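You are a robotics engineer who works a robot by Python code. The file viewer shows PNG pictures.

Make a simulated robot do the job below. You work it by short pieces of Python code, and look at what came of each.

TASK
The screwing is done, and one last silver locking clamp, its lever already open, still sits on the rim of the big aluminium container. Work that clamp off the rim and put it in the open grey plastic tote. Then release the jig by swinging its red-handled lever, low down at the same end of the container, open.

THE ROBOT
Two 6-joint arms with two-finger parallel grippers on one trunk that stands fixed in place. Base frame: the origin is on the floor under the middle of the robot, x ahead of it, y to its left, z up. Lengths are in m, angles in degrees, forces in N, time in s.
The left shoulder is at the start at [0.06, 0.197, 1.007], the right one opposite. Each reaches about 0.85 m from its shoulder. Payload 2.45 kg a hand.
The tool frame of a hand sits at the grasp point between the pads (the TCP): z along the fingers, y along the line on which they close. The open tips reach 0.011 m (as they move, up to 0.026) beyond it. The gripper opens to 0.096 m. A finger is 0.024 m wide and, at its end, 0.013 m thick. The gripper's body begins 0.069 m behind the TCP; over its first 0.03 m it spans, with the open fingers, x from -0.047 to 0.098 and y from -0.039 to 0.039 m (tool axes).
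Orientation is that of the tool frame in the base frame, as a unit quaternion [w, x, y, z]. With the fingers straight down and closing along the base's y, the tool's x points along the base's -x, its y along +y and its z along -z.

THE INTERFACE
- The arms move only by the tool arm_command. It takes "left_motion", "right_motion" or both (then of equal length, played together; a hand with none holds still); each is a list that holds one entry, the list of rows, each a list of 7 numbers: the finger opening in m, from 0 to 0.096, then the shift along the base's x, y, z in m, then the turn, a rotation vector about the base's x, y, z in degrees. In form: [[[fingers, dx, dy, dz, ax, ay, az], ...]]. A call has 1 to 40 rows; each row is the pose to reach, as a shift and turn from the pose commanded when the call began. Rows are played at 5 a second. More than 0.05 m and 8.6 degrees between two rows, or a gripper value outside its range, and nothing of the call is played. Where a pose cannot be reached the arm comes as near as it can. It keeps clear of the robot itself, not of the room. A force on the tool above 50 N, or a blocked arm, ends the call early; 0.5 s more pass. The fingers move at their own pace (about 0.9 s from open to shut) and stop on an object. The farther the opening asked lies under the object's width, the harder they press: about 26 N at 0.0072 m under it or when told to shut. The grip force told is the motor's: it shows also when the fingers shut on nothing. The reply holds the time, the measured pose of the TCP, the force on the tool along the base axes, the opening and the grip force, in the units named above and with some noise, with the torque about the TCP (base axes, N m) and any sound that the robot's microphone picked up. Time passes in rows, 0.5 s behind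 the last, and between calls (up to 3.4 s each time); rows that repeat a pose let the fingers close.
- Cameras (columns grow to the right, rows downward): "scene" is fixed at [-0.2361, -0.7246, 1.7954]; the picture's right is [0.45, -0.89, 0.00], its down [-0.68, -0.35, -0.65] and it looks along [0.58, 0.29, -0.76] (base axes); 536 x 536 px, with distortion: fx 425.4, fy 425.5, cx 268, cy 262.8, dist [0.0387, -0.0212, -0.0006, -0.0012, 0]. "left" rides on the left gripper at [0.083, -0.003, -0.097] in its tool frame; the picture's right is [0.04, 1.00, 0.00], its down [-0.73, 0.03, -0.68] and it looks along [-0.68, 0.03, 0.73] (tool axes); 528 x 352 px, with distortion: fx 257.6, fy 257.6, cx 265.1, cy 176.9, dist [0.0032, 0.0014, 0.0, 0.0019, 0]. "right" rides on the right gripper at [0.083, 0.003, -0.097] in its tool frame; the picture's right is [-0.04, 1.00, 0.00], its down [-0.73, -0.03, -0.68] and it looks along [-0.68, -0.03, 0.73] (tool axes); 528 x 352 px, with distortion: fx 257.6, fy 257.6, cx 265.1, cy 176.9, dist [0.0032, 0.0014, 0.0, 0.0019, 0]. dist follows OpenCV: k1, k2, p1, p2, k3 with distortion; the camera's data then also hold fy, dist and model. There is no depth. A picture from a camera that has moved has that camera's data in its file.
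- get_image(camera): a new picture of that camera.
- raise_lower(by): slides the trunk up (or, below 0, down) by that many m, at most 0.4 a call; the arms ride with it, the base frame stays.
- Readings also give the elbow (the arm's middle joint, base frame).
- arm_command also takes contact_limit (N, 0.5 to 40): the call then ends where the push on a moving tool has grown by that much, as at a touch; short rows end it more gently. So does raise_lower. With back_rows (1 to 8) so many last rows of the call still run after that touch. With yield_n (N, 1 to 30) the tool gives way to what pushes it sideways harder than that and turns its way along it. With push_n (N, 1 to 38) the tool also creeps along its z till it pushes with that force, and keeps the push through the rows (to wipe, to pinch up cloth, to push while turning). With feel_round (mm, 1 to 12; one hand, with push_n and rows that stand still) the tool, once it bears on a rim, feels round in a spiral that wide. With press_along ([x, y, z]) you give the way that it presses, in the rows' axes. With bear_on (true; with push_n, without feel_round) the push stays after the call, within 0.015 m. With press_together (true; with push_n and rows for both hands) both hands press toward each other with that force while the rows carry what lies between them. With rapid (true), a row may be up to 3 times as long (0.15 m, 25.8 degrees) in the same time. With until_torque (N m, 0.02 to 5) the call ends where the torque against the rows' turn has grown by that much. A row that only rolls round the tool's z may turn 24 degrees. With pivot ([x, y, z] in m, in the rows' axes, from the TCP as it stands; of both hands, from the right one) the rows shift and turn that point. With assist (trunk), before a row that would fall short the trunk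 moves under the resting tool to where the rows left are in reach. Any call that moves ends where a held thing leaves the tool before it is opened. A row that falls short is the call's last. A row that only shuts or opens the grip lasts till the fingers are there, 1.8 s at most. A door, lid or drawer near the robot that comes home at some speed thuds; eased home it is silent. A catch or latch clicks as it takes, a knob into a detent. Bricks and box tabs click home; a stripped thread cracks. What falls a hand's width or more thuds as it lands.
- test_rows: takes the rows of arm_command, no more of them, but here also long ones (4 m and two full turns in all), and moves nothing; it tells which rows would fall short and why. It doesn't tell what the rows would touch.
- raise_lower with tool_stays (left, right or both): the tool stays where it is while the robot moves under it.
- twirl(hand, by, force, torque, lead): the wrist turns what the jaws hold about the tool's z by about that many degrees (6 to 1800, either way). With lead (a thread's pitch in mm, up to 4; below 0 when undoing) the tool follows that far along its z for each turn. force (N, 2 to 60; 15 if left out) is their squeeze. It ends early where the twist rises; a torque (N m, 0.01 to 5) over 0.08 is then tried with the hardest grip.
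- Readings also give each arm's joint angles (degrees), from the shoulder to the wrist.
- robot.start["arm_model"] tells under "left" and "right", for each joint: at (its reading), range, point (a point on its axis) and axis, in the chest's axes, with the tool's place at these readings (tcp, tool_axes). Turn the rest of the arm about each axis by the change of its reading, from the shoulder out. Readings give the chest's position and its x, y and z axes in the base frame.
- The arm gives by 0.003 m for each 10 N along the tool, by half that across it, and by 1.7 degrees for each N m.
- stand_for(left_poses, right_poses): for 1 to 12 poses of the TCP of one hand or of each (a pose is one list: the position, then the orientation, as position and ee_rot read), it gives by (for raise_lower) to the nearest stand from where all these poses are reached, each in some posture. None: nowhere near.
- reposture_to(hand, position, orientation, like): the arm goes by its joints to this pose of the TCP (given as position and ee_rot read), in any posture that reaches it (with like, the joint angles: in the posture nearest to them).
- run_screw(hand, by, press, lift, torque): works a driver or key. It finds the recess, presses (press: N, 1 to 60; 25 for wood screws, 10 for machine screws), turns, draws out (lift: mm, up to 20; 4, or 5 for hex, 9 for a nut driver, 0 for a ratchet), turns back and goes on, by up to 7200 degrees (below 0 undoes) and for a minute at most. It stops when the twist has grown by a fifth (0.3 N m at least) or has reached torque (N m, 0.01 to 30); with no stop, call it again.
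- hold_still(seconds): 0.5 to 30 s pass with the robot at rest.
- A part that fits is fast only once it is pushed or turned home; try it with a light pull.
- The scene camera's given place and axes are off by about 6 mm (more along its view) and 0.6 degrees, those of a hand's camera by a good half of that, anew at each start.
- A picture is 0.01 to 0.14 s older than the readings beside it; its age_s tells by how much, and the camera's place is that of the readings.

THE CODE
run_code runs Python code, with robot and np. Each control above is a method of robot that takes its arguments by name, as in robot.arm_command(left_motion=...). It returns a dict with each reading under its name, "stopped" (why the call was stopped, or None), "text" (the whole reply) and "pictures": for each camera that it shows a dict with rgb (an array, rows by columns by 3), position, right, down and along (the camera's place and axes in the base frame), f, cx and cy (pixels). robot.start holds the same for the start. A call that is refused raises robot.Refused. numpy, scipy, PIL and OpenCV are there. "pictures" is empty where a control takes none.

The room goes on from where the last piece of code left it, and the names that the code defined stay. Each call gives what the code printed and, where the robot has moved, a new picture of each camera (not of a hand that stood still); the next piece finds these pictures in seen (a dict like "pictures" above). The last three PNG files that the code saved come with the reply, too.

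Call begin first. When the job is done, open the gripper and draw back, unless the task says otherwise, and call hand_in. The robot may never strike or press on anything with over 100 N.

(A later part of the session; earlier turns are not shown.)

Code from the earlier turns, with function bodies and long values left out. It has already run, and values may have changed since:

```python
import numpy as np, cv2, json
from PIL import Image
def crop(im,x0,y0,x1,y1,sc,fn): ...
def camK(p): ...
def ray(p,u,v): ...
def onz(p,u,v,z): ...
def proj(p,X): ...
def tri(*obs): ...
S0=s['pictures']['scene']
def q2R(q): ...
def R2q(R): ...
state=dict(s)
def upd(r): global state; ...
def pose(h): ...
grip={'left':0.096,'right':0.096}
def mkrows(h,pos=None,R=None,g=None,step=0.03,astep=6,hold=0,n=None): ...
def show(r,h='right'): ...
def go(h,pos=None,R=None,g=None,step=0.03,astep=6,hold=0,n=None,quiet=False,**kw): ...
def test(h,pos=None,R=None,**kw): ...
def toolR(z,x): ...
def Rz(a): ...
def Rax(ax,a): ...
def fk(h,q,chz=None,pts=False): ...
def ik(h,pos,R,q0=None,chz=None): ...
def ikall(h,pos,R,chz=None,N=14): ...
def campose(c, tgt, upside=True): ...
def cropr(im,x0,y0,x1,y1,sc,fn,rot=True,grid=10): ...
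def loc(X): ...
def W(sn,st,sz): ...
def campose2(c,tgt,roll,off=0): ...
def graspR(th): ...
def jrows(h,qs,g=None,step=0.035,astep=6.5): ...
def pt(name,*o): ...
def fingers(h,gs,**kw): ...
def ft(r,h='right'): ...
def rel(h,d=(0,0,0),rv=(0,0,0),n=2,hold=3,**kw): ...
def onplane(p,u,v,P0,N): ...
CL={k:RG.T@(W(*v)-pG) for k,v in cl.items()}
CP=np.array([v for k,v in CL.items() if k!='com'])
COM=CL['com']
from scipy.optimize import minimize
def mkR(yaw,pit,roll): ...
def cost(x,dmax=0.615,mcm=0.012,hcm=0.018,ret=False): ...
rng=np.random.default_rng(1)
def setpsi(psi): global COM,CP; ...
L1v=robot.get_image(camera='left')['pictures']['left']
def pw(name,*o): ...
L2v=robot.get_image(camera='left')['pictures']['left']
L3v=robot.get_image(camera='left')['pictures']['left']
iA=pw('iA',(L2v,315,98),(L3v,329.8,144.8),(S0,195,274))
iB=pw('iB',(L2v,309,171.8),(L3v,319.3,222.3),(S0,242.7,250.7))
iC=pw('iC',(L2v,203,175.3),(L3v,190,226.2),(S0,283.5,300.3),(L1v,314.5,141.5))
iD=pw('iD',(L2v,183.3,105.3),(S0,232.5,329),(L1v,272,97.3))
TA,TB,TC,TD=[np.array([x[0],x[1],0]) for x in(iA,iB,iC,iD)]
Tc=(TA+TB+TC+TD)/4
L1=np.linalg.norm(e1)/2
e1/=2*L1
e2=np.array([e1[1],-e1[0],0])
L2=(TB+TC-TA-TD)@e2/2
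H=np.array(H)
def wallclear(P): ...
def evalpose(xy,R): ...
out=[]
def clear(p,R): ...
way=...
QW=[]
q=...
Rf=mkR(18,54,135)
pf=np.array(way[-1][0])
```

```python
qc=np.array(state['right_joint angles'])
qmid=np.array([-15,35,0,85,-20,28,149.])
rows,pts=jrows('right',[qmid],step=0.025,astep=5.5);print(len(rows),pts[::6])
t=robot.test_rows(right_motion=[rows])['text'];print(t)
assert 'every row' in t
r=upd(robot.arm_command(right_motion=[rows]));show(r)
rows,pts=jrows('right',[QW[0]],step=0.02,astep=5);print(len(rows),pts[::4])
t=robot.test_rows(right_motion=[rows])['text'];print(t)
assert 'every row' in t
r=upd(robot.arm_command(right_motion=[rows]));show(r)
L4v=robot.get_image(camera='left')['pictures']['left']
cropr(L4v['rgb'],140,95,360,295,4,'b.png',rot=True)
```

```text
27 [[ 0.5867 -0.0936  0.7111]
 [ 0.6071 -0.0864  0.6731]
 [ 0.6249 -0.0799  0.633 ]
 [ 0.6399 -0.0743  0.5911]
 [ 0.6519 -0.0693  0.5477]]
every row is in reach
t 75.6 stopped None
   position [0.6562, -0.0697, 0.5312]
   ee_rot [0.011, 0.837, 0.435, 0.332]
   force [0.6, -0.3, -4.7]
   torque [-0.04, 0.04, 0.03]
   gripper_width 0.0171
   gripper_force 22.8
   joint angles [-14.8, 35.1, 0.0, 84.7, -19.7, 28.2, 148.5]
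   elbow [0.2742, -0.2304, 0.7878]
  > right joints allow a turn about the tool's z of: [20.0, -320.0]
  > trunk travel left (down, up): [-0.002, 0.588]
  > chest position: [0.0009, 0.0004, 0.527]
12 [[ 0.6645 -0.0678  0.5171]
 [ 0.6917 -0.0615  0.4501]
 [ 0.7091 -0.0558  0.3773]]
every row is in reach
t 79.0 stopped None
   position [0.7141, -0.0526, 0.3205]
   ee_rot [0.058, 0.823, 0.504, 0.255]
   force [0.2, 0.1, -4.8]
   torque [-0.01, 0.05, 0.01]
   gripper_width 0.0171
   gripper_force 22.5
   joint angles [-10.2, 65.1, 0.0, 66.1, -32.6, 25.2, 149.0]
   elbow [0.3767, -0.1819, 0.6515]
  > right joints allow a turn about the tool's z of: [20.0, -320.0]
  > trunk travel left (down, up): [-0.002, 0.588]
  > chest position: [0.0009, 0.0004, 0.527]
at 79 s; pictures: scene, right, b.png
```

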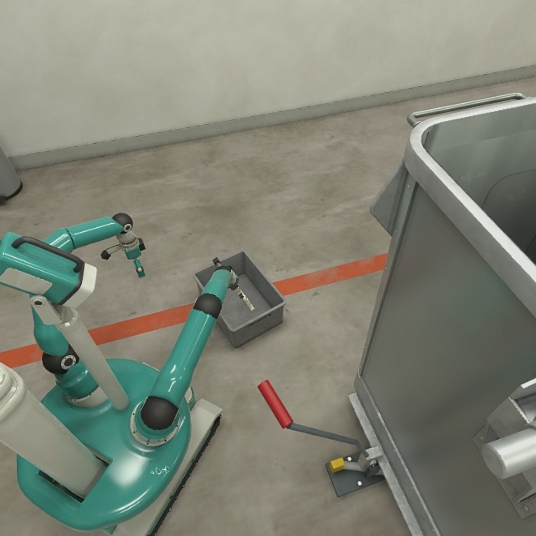

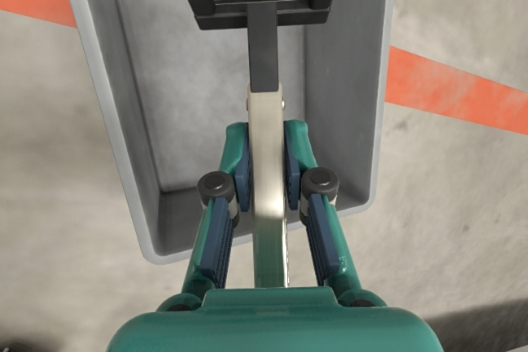

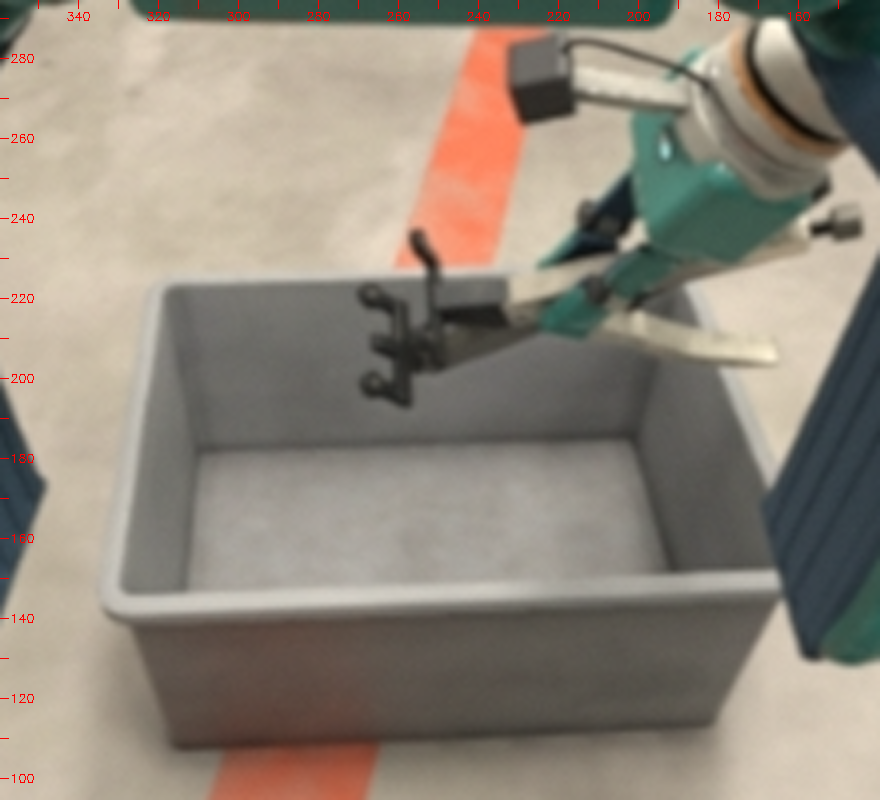

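```python
for p,a in way[1:3]:
    r=go('right',np.array(p),mkR(*a),step=0.012,contact_limit=4,hold=2,quiet=True);print(r['stopped'],r['right_position'],r['right_force'],r['right_joint angles'])
    if r['stopped']:break
def overlay(cam,box,sc,fn,rot=False):
    v=robot.get_image(camera=cam)['pictures'][cam];x0,y0,x1,y1=box
    a=np.ascontiguousarray(cv2.resize(v['rgb'][y0:y1,x0:x1],None,fx=sc,fy=sc,interpolation=cv2.INTER_CUBIC))
    p,R=pose('right')
    def P(X):return [tuple(int(t) for t in (u-[x0,y0]+0.5)*sc) for u in proj(v,X)]
    for u in P(CP@R.T+p):cv2.circle(a,u,3,(255,0,0),-1)
    c=P(np.array([TA,TB,TC,TD])+[0,0,0.167])
    for i in range(4):cv2.line(a,c[i],c[(i+1)%4],(0,255,0),1)
    if rot:a=a[::-1,::-1]
    Image.fromarray(np.ascontiguousarray(a)).save(fn);return v
overlay('left',(120,95,360,285),4,'a.png',True);overlay('right',(0,0,528,352),2,'b.png');overlay('scene',(180,240,300,360),7,'c.png')
```

```text
None [0.7316, -0.0485, 0.2471] [-0.9, 1.5, -4.8] [-7.6, 75.9, 0.0, 57.6, -35.4, 20.8, 149.9]
None [0.7349, -0.052, 0.1919] [-0.2, 0.0, -4.8] [-5.1, 83.6, 0.0, 52.8, -40.0, 15.2, 152.5]
at 85 s; pictures: scene, right, a.png, b.png, c.png
```

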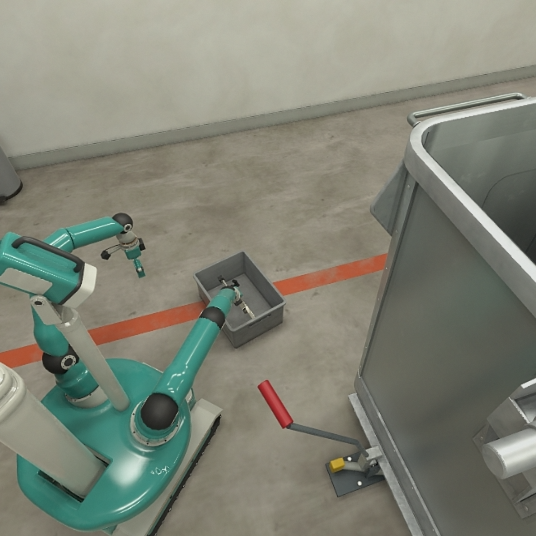

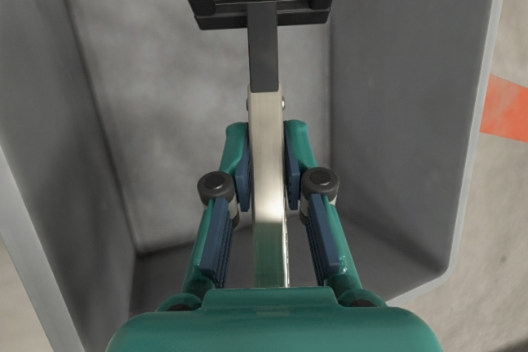

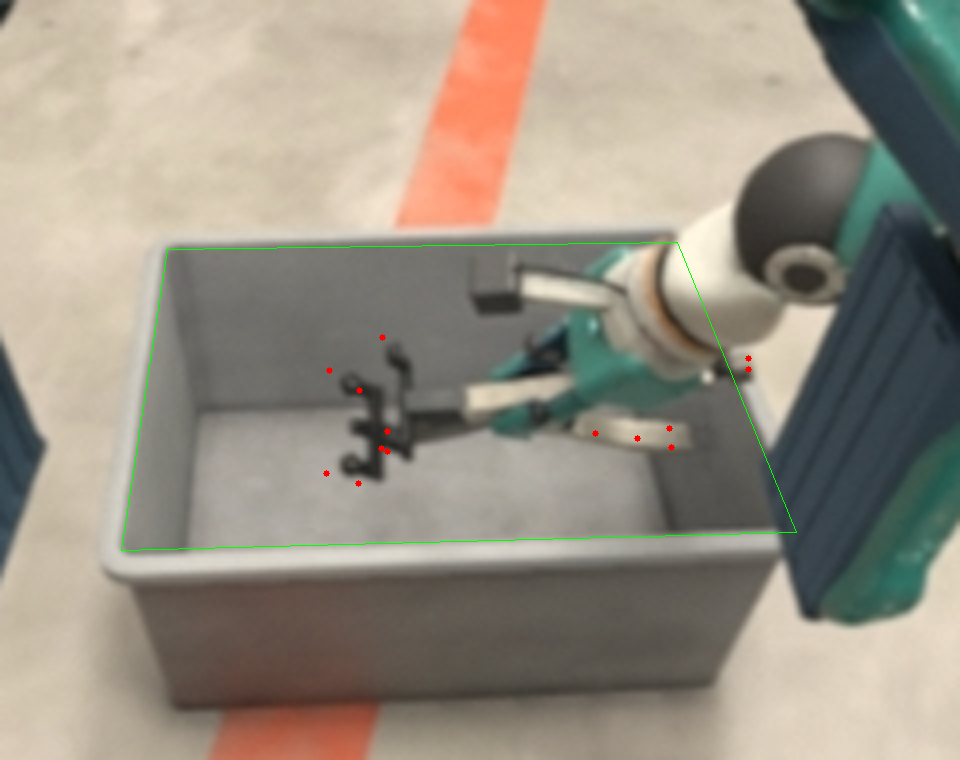

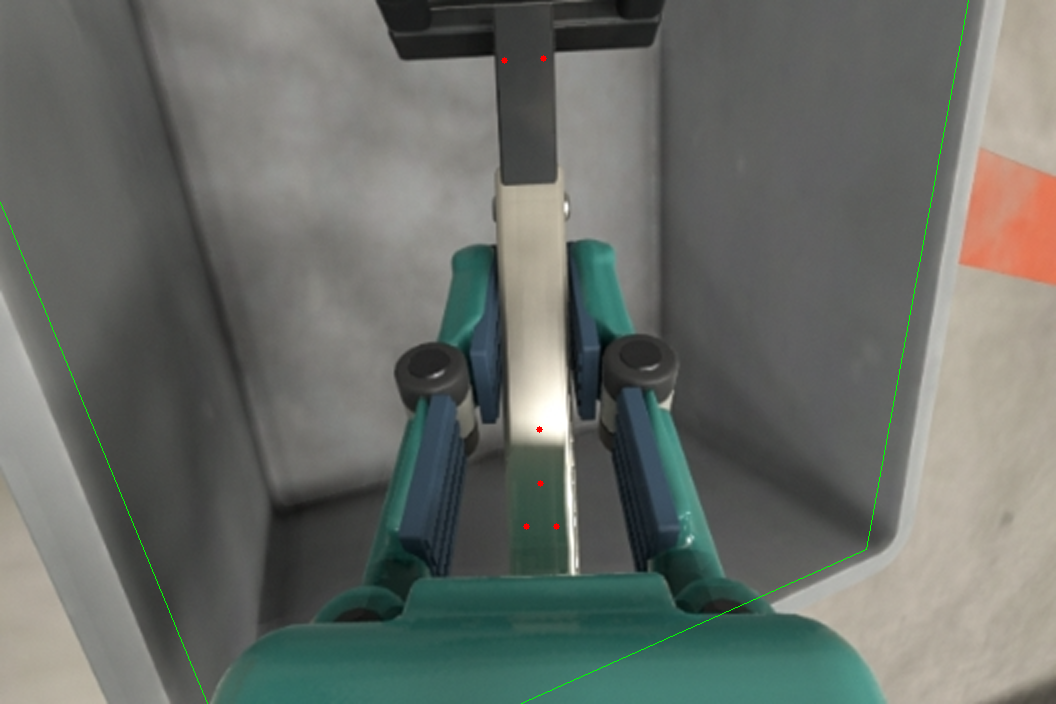

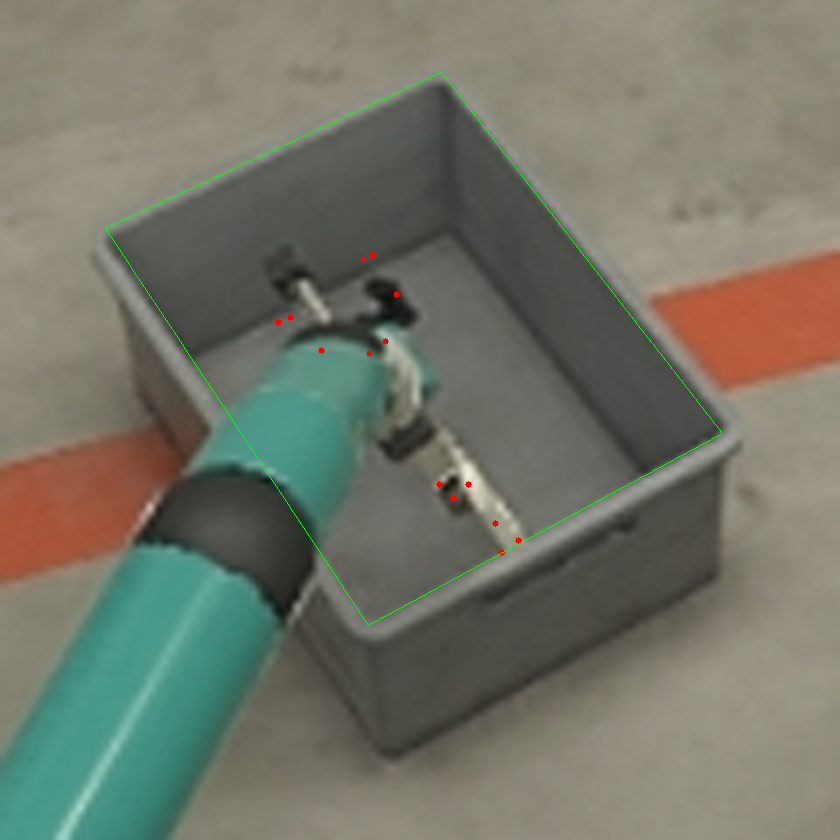

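```python
def st(r,h='right'):print(r['stopped'],r[h+'_position'],'F',r[h+'_force'],'T',r[h+'_torque'],r[h+'_joint angles'],r[h+'_gripper_width'],[l for l in r['text'].split('\n') if 'sound' in l or 'heard' in l])
for p,a in [((0.738,-0.050,0.14),(18,54.5,135)),((0.737,-0.052,0.11),(18,54,135))]:
    r=go('right',np.array(p),mkR(*a),step=0.006,contact_limit=3,hold=3,quiet=True);st(r)
    if r['stopped']:break
overlay('left',(120,95,360,285),4,'a.png',True);overlay('scene',(180,240,300,360),7,'c.png')
```

```text
None [0.7384, -0.0472, 0.1389] F [0.5, -0.3, -5.7] T [0.02, 0.01, -0.05] [-3.5, 93.1, 0.0, 42.7, -39.3, 13.6, 150.1] 0.0171 []
None [0.7381, -0.054, 0.1091] F [0.2, -0.2, -5.5] T [0.04, 0.07, 0.01] [-1.7, 98.4, 0.0, 36.2, -32.8, 13.2, 142.5] 0.0171 []
at 91 s; pictures: scene, right, a.png, c.png
```

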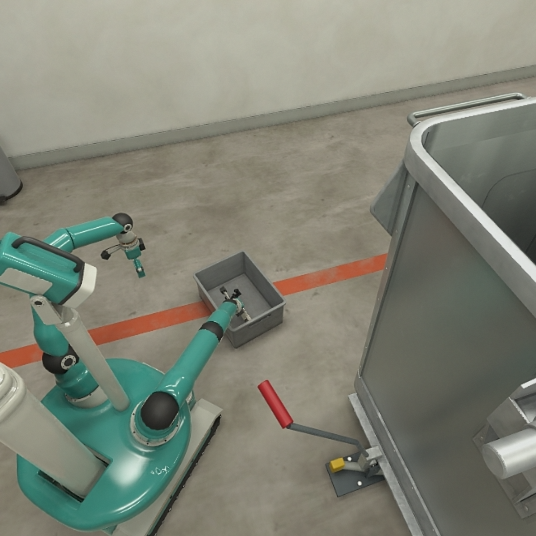

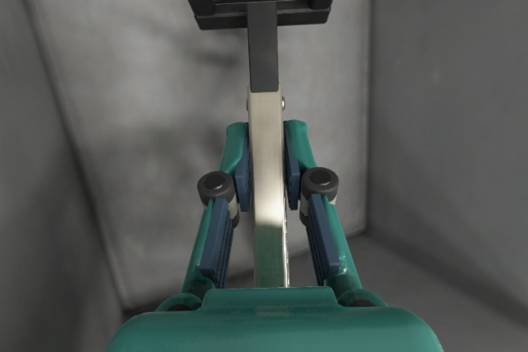

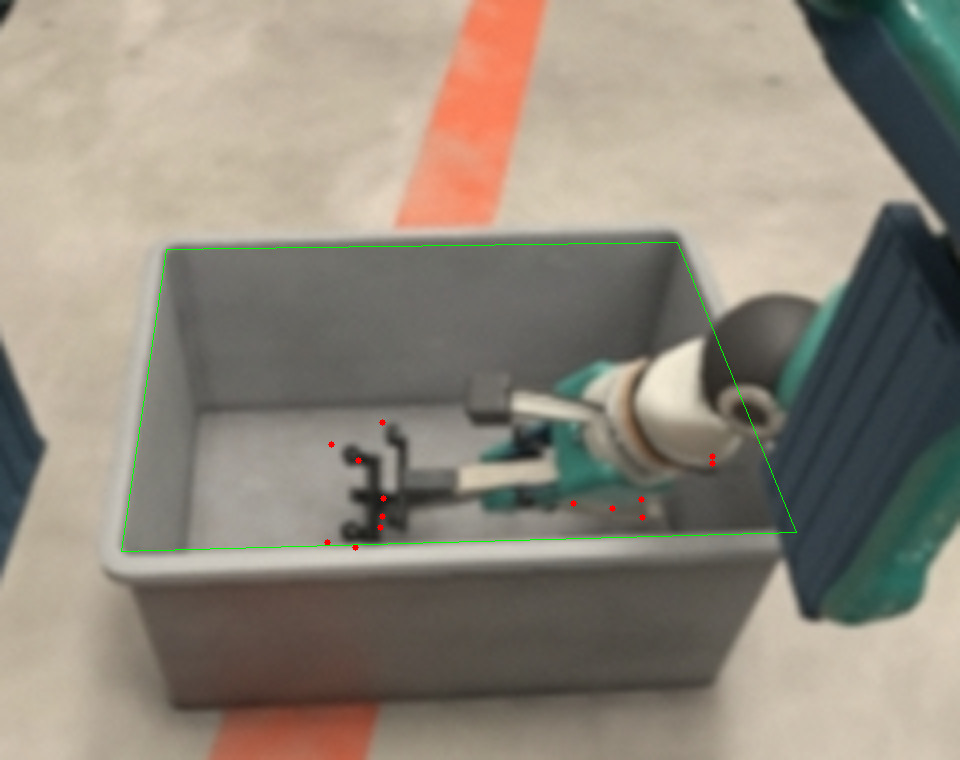

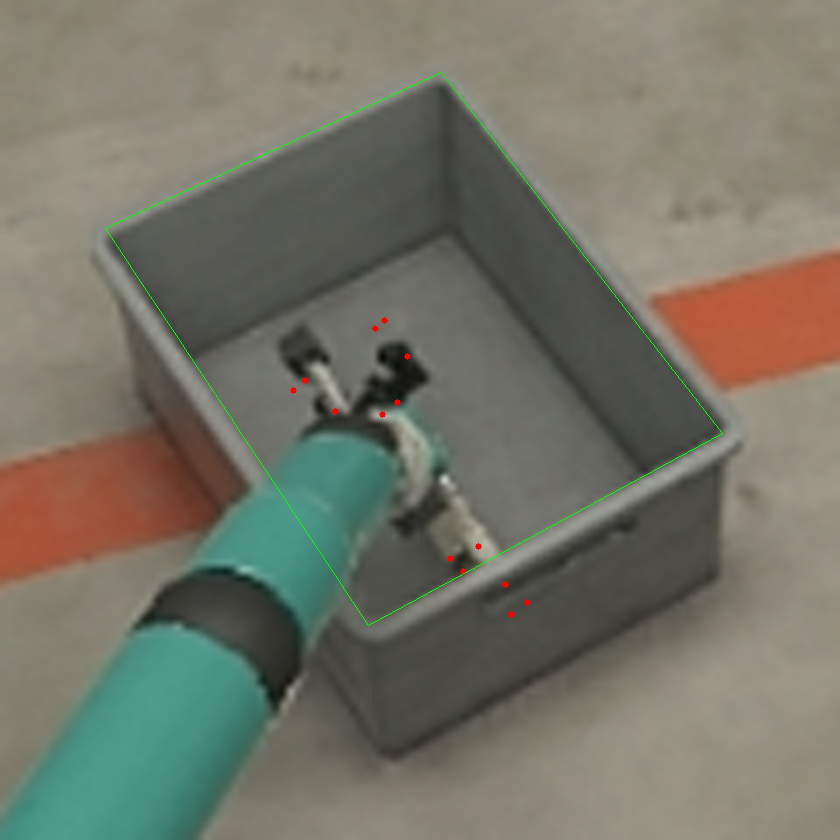

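```python
for i in range(8):
    r=rel('right',(-0.0006,0,-0.004),n=2,hold=3,contact_limit=3);st(r)
    if r['stopped'] or r['right_force'][2]>-2.5:break
print(r['text'])
```

```text
None [0.7364, -0.052, 0.1054] F [0.5, -0.3, -4.9] T [-0.02, 0.07, -0.01] [-1.6, 99.1, 0.0, 35.6, -32.7, 13.2, 142.3] 0.0171 []
None [0.7368, -0.0542, 0.102] F [0.6, -0.3, -4.7] T [0.02, 0.06, -0.01] [-1.4, 99.8, 0.0, 34.5, -31.8, 13.3, 141.2] 0.0171 []
None [0.7356, -0.0528, 0.0979] F [0.0, 0.1, -3.7] T [0.0, 0.04, 0.01] [-1.3, 100.5, 0.0, 33.9, -31.6, 13.3, 140.9] 0.0171 []
None [0.7352, -0.0522, 0.0931] F [-0.1, 1.0, -5.2] T [0.03, 0.07, 0.01] [-1.1, 101.8, 0.0, 31.8, -29.6, 13.8, 138.7] 0.0171 []
None [0.737, -0.0527, 0.0914] F [0.5, 0.5, -3.1] T [-0.14, 0.06, 0.06] [-1.1, 103.0, 0.0, 29.7, -28.6, 14.7, 137.4] 0.0171 []
stopped in row 3 (right hand): the force on the tool changed by as much as was asked; the commanded pose now lies on the row's line, as far along as the tool got [0.7343, -0.0531, 0.087] F [-0.3, 0.6, -3.0] T [-0.08, 0.03, -0.01] [-0.9, 102.7, 0.0, 31.0, -29.7, 13.7, 138.6] 0.0171 []
clock: 97.7
left_position: [0.4815, 0.2195, 0.5399]
left_ee_rot: [0.0, 0.302, 0.953, -0.003]
left_force: [-0.1, 0.9, 0.1]
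left_torque: [-0.02, 0.02, -0.01]
left_gripper_width: 0.0959
left_gripper_force: 0.1
left_joint angles: [-8.0, 19.9, 0.0, 92.3, -20.7, 71.8, -20.0]
left_elbow: [0.2072, 0.2807, 0.8183]
right_position: [0.7343, -0.0531, 0.087]
right_ee_rot: [0.074, 0.81, 0.499, 0.299]
right_force: [-0.3, 0.6, -3.0]
right_torque: [-0.08, 0.03, -0.01]
right_gripper_width: 0.0171
right_gripper_force: 23.1
right_joint angles: [-0.9, 102.7, 0.0, 31.0, -29.7, 13.7, 138.6]
right_elbow: [0.3799, -0.1552, 0.4287]
right joints allow a turn about the tool's z of: [30.0, -310.0]
trunk travel left (down, up): [-0.004, 0.586]
chest position: [0.0008, 0.0004, 0.527]
chest axes: [[1.0, 0.0, -0.0011], [0.0, 1.0, 0.0], [0.0011, 0.0, 1.0]]
stopped in row 3 (right hand): the force on the tool changed by as much as was asked; the commanded pose now lies on the row's line, as far along as the tool got
at 98 s; pictures: scene, right
```

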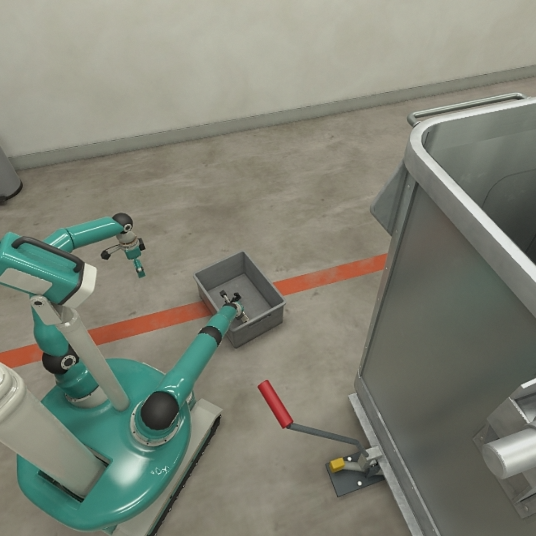

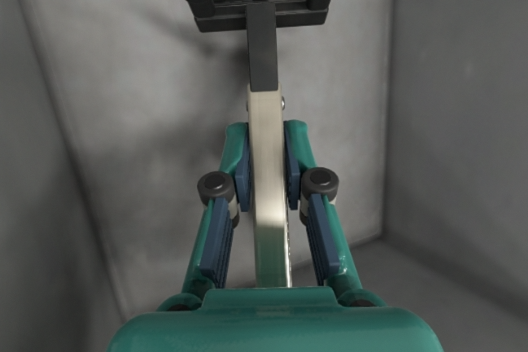

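```python
for i in range(7):
    r=rel('right',(-0.0005,0,-0.002),n=1,hold=4);st(r)
    if r['stopped'] or r['right_force'][2]>-0.7:break
overlay('left',(120,95,360,285),4,'a.png',True);overlay('scene',(180,240,300,360),7,'c.png')
```

```text
None [0.7349, -0.0529, 0.0868] F [-1.2, -0.2, 1.4] T [-0.02, 0.04, -0.01] [-0.9, 103.4, 0.0, 29.5, -28.1, 14.4, 137.0] 0.0171 []
at 99 s; pictures: scene, a.png, c.png
```

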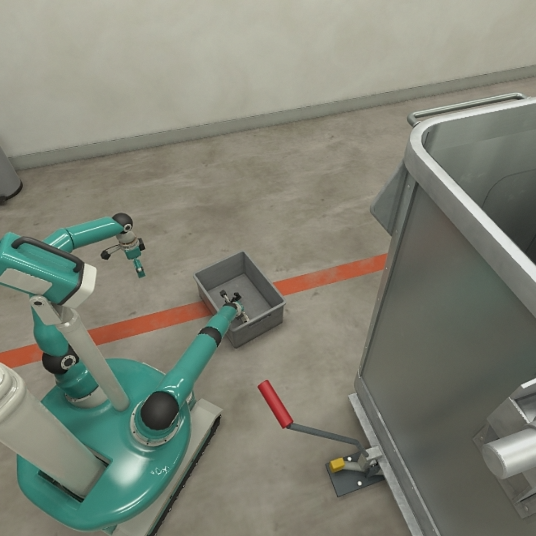

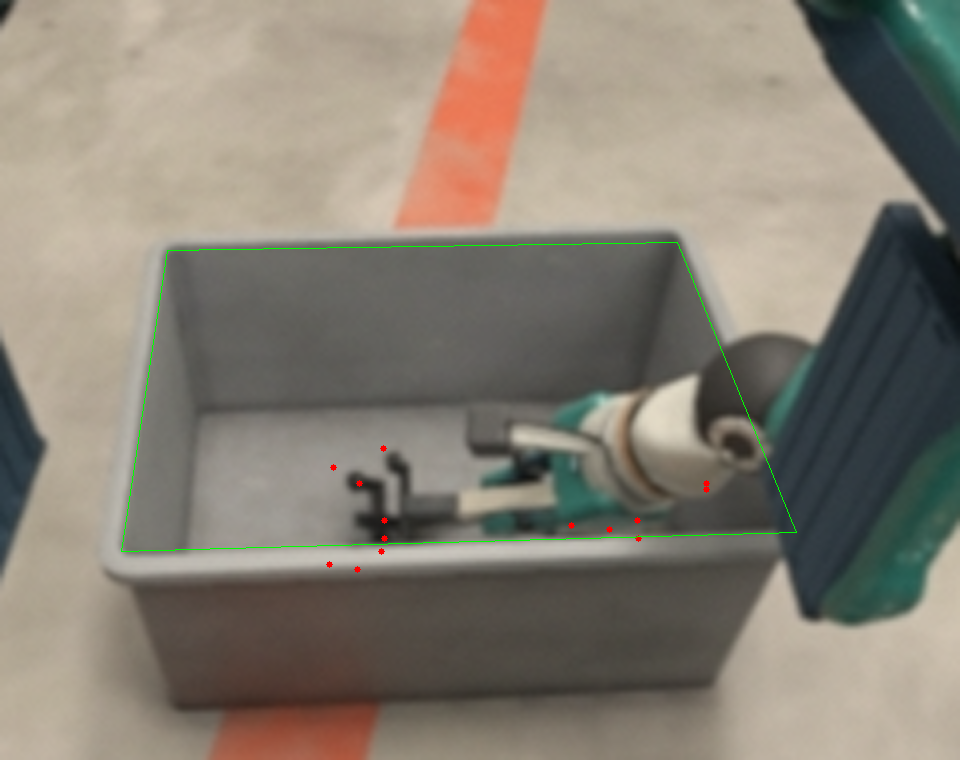

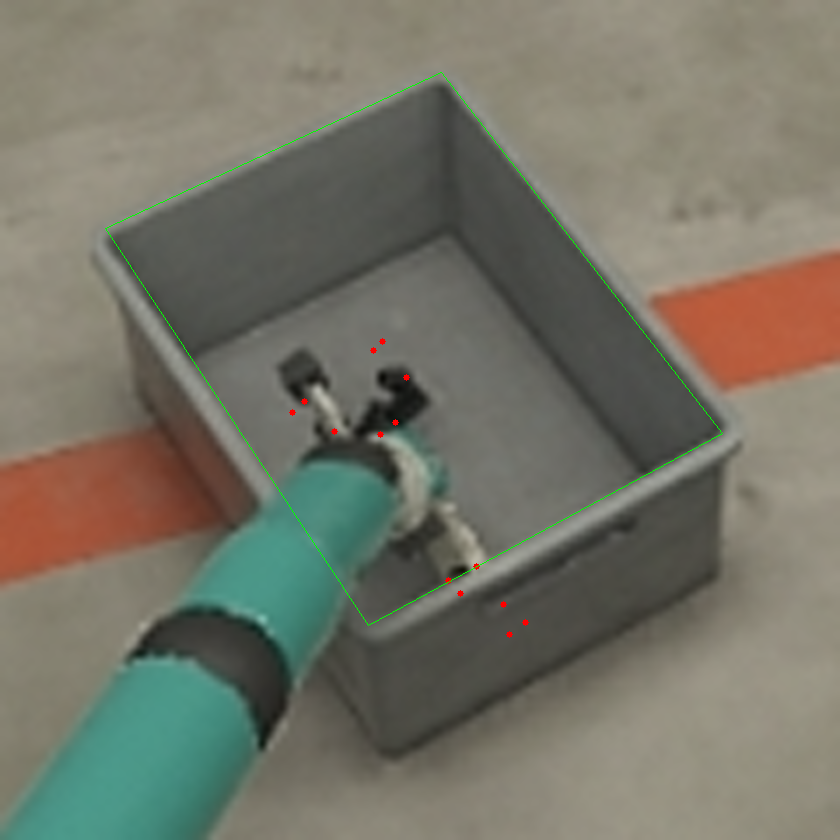

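```python
for gs in([0.012,0.016,0.020,0.020,0.024,0.024],[0.028,0.028,0.032,0.032,0.036,0.036],[0.040,0.040,0.044,0.044,0.048,0.048,0.048]):
    r=upd(robot.arm_command(right_motion=[[[g,0,0,0,0,0,0] for g in gs]]));grip['right']=gs[-1];st(r)
print(r['text'][-300:])
overlay('left',(120,95,360,285),4,'a.png',True);overlay('scene',(180,240,300,360),7,'c.png')
```

```text
None [0.7325, -0.0536, 0.0858] F [0.2, 0.5, -1.2] T [-0.02, 0.01, -0.03] [-0.8, 102.8, 0.0, 31.1, -29.4, 13.4, 138.2] 0.0242 []
None [0.7321, -0.0529, 0.0875] F [0.4, 0.0, -0.1] T [-0.03, -0.01, -0.02] [-1.0, 102.8, 0.0, 31.1, -30.8, 13.6, 139.4] 0.0357 []
None [0.7334, -0.0534, 0.0857] F [-0.2, 0.0, -0.2] T [0.0, 0.02, -0.03] [-1.0, 103.1, 0.0, 30.4, -30.1, 13.9, 138.8] 0.0479 []
.0, 103.1, 0.0, 30.4, -30.1, 13.9, 138.8]
right_elbow: [0.3779, -0.1513, 0.425]
right joints allow a turn about the tool's z of: [30.0, -310.0]
trunk travel left (down, up): [-0.004, 0.586]
chest position: [0.0007, 0.0004, 0.527]
chest axes: [[1.0, 0.0, -0.0008], [0.0, 1.0, 0.0], [0.0008, 0.0, 1.0]]
at 106 s; pictures: scene, right, a.png, c.png
```

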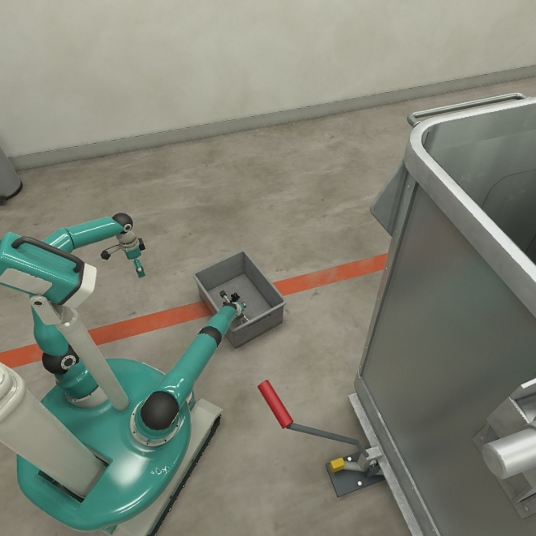

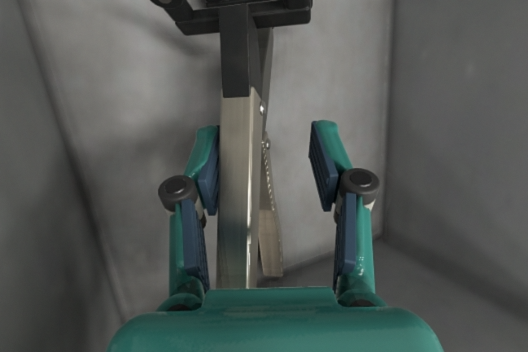

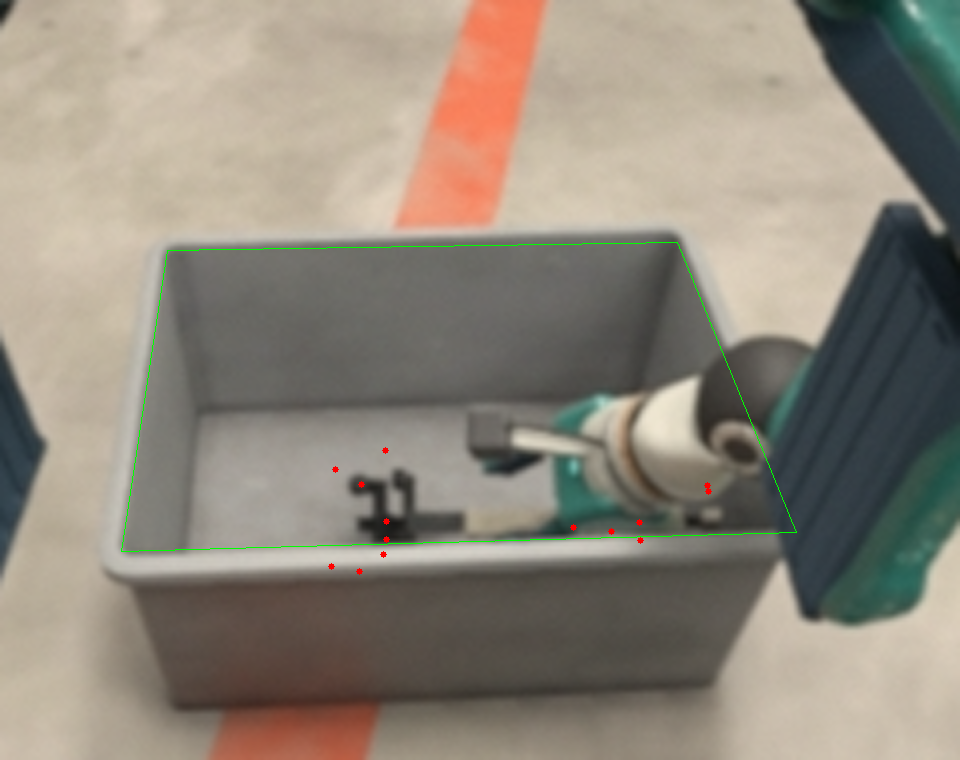

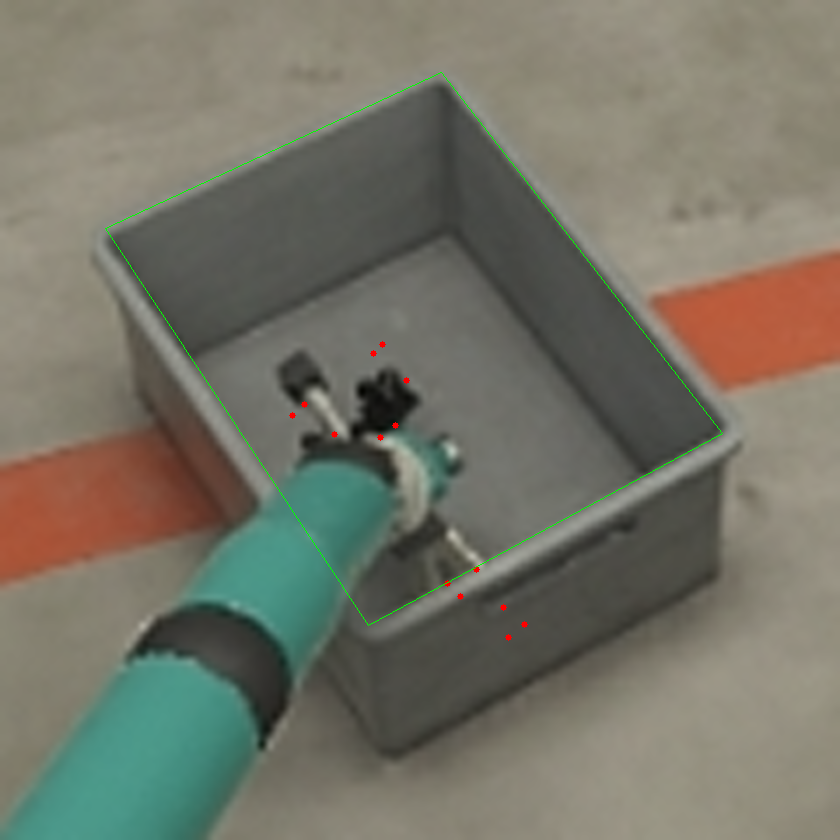

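```python
for gs in([0.052,0.052,0.056,0.056,0.060,0.060,0.060],[0.064,0.064,0.068,0.068,0.072,0.072,0.076,0.076,0.076]):
    r=upd(robot.arm_command(right_motion=[[[g,0,0,0,0,0,0] for g in gs]]));grip['right']=gs[-1];st(r)
print(r['text'][-200:])
```

```text
None [0.7333, -0.0524, 0.0871] F [-0.6, -0.2, -0.5] T [0.02, -0.04, -0.06] [-1.0, 102.8, 0.0, 31.2, -31.1, 13.6, 139.8] 0.0603 []
None [0.7336, -0.0521, 0.087] F [-1.8, -0.4, -0.7] T [-0.01, -0.03, -0.02] [-1.0, 103.0, 0.0, 30.7, -30.7, 13.9, 139.6] 0.0761 []
 turn about the tool's z of: [30.0, -310.0]
trunk travel left (down, up): [-0.004, 0.586]
chest position: [0.0007, 0.0004, 0.527]
chest axes: [[1.0, 0.0, -0.0009], [0.0, 1.0, 0.0], [0.0009, 0.0, 1.0]]
at 110 s; pictures: scene, right
```

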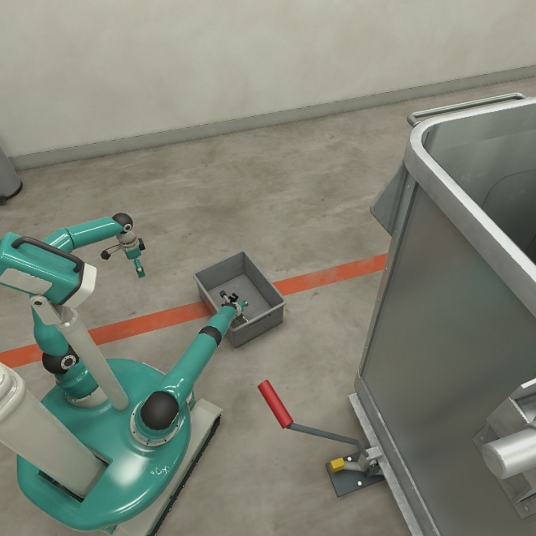

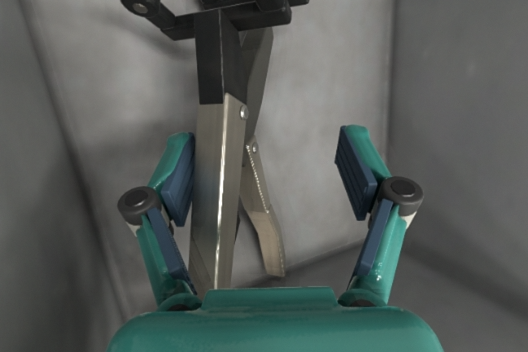

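```python
p,R=pose('right')
Hs=H.copy()
H=np.r_[Hs,[[x,y,z] for x in(-.014,.014) for y in(-.066,.066) for z in(-0.04,-0.02,0.0)]]
d1=-0.03*R[:,2]+0.004*e2
for f in(0,.5,1):print(clear(p+d1*f,R))
for dz in(0.02,0.04,0.06,0.09,0.12):print(clear(p+d1+[0,0,dz],R))
r=rel('right',d1,n=14,hold=3,contact_limit=5);st(r);print(r['text'][-200:])
```

```text
(np.float64(0.017), np.float64(0.005), np.float64(0.008))
(np.float64(0.011), np.float64(0.017), np.float64(0.01))
(np.float64(0.004), np.float64(0.029), np.float64(0.007))
(np.float64(0.004), np.float64(0.049), np.float64(0.007))
(np.float64(0.004), np.float64(0.069), np.float64(0.007))
(np.float64(0.004), np.float64(0.089), np.float64(0.012))
(np.float64(0.004), np.float64(0.119), np.float64(0.025))
(np.float64(0.004), np.float64(0.149), np.float64(0.04))
None [0.7205, -0.0588, 0.1093] F [-0.5, 1.4, 0.3] T [0.0, -0.03, -0.04] [-1.1, 93.3, 0.0, 48.5, -61.5, 8.1, 170.9] 0.0761 []
a turn about the tool's z of: [0.0, -350.0]
trunk travel left (down, up): [-0.004, 0.586]
chest position: [0.0007, 0.0004, 0.527]
chest axes: [[1.0, 0.0, -0.0008], [0.0, 1.0, 0.0], [0.0008, 0.0, 1.0]]
at 113 s; pictures: scene, right
```

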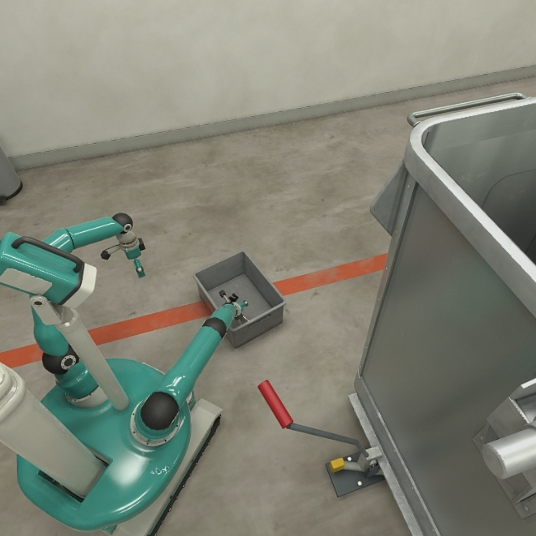

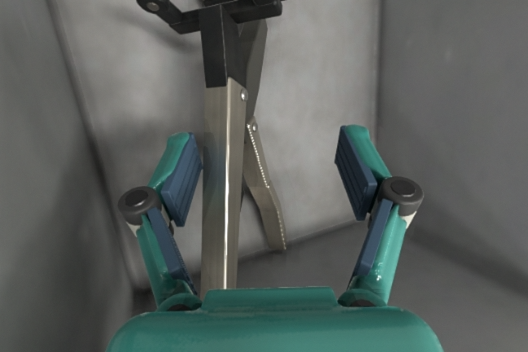

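```python
q=state['right_joint angles']
way2=[((0.726,-0.060,0.15),(17,57,134)),((0.726,-0.060,0.22),(15,62,130)),((0.70,-0.06,0.32),(10,68,120))]
for p,a in way2:
    q,e=ik('right',np.array(p),mkR(*a),q);print(np.round(q),round(e,2),clear(np.array(p),mkR(*a))[2])
for i,(p,a) in enumerate(way2):
    r=go('right',np.array(p),mkR(*a),step=0.008 if i<2 else 0.02,astep=3,hold=1,quiet=True,**(dict(contact_limit=5) if i<2 else {}));st(r)
    if r['stopped']:break
```

```text
[ -3.  88.   0.  50. -44.  14. 154.] 0.0 0.013
[ -7.  80.   0.  53. -35.  25. 145.] 0.0 0.039
[-12.  67.   0.  61. -32.  38. 141.] 0.0 0.12
None [0.726, -0.0612, 0.1503] F [-0.5, 0.7, -1.1] T [-0.01, 0.0, -0.03] [-3.0, 87.8, 0.0, 51.2, -46.1, 13.3, 156.8] 0.0756 []
None [0.7273, -0.0601, 0.2198] F [-0.2, -0.9, 0.4] T [0.01, 0.01, 0.02] [-6.5, 79.7, 0.0, 52.9, -33.5, 25.1, 144.8] 0.0756 []
None [0.6989, -0.0598, 0.3202] F [-0.5, 0.2, -0.5] T [0.0, 0.02, 0.02] [-11.7, 66.2, 0.0, 61.4, -32.3, 37.8, 140.9] 0.0756 []
at 120 s; pictures: scene, right
```

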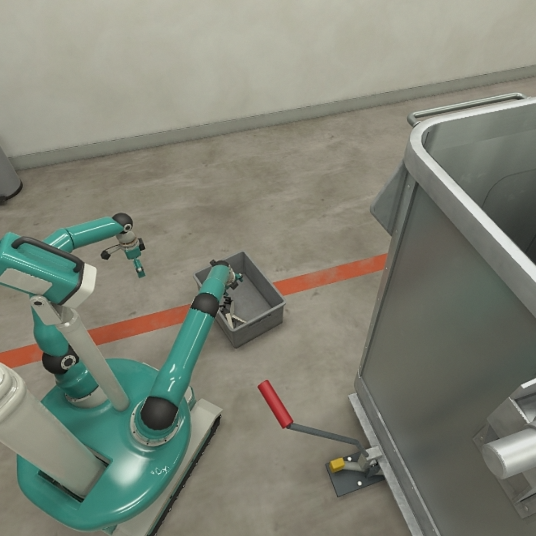

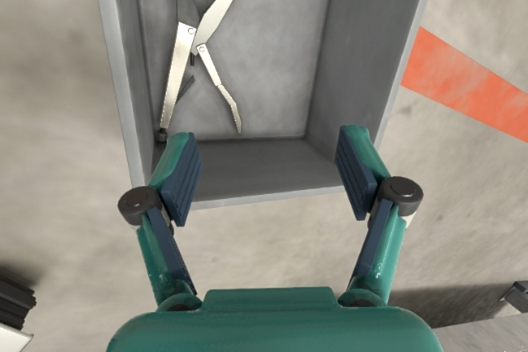

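```python
print(r['text'][-400:])
grip['right']=0.096
rows,pts=jrows('right',[[-14,35,0,75,-25,65,100]],step=0.03,astep=6);print(len(rows),pts[::4])
r=upd(robot.arm_command(right_motion=[rows]));st(r)
r=upd(robot.raise_lower(by=0.33));st(r)
for c,t in [((0.55,-0.25,0.90),(0.24,-0.68,0.45))]:
    p,R=campose(c,t);q,e=ik('right',p,R);print(p,np.round(q),e)
```

```text
que: [0.0, 0.02, 0.02]
right_gripper_width: 0.0756
right_gripper_force: 0.1
right_joint angles: [-11.7, 66.2, 0.0, 61.4, -32.3, 37.8, 140.9]
right_elbow: [0.3742, -0.1712, 0.6492]
right joints allow a turn about the tool's z of: [30.0, -310.0]
trunk travel left (down, up): [-0.004, 0.586]
chest position: [0.0007, 0.0004, 0.527]
chest axes: [[1.0, 0.0, -0.0008], [0.0, 1.0, 0.0], [0.0008, 0.0, 1.0]]
9 [[ 0.6928 -0.0704  0.3477]
 [ 0.6537 -0.1119  0.4446]
 [ 0.592  -0.1499  0.5318]]
None [0.5924, -0.1493, 0.5286] F [-0.2, -0.4, -0.5] T [0.03, 0.04, 0.01] [-14.0, 35.1, 0.0, 75.1, -25.2, 64.8, 100.0] 0.0955 []
None [0.5935, -0.1499, 0.8579] F [-0.2, 0.1, 0.0] T [0.02, 0.0, 0.02] [-14.0, 35.4, 0.0, 74.9, -25.2, 64.9, 100.2] 0.0955 []
[ 0.4955 -0.3264  0.8134] [  5.  26.   0.  88. -28.  70. 130.] 3.9506384657698115e-14
at 127 s; pictures: scene, right, left
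```

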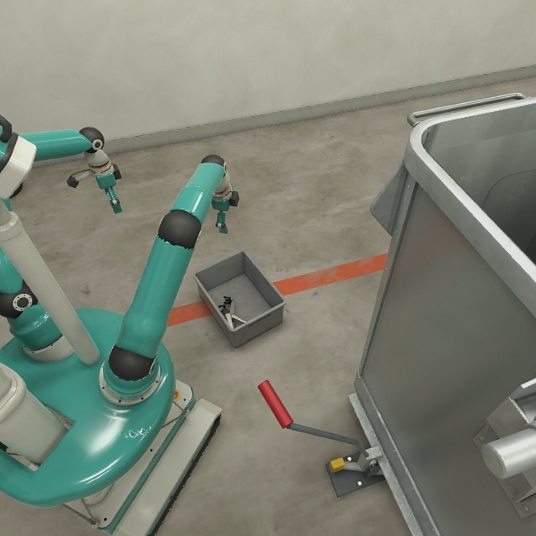

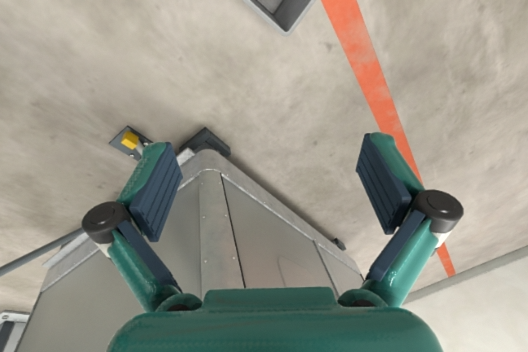

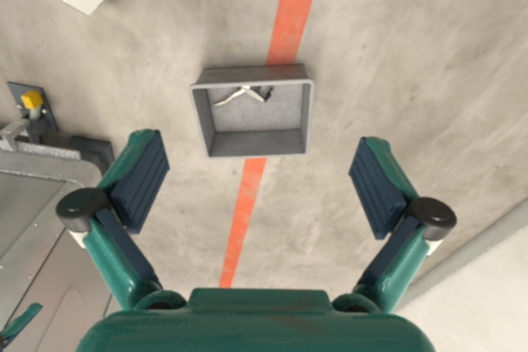

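```python
p,R=campose((0.58,-0.33,0.86),(0.225,-0.62,0.53));q,e=ik('right',p,R);print(p,np.round(q),e)
test('right',p,R)
r=go('right',p,R,hold=2);
W1=robot.get_image(camera='right')['pictures']['right']
cropr(W1['rgb'],120,0,420,300,4,'a.png')
```

```text
[ 0.5025 -0.3939  0.7811] [ 13.  33.   0.  79. -30.  73. 137.] 4.441084615357144e-12
every row is in reach
t 129.7 stopped None
   position [0.5017, -0.3941, 0.7812]
   ee_rot [0.03, 0.93, 0.355, -0.093]
   force [0.1, -0.3, -0.1]
   torque [0.0, 0.02, 0.01]
   gripper_width 0.0955
   gripper_force 0.1
   joint angles [13.2, 32.6, 0.0, 79.1, -29.7, 73.6, 136.5]
   elbow [0.2642, -0.3337, 1.0939]
  > right joints allow a turn about the tool's z of: [30.0, -300.0]
  > trunk travel left (down, up): [-0.334, 0.256]
  > chest position: [0.0003, -0.0004, 0.8575]
at 130 s; pictures: scene, right, a.png
```

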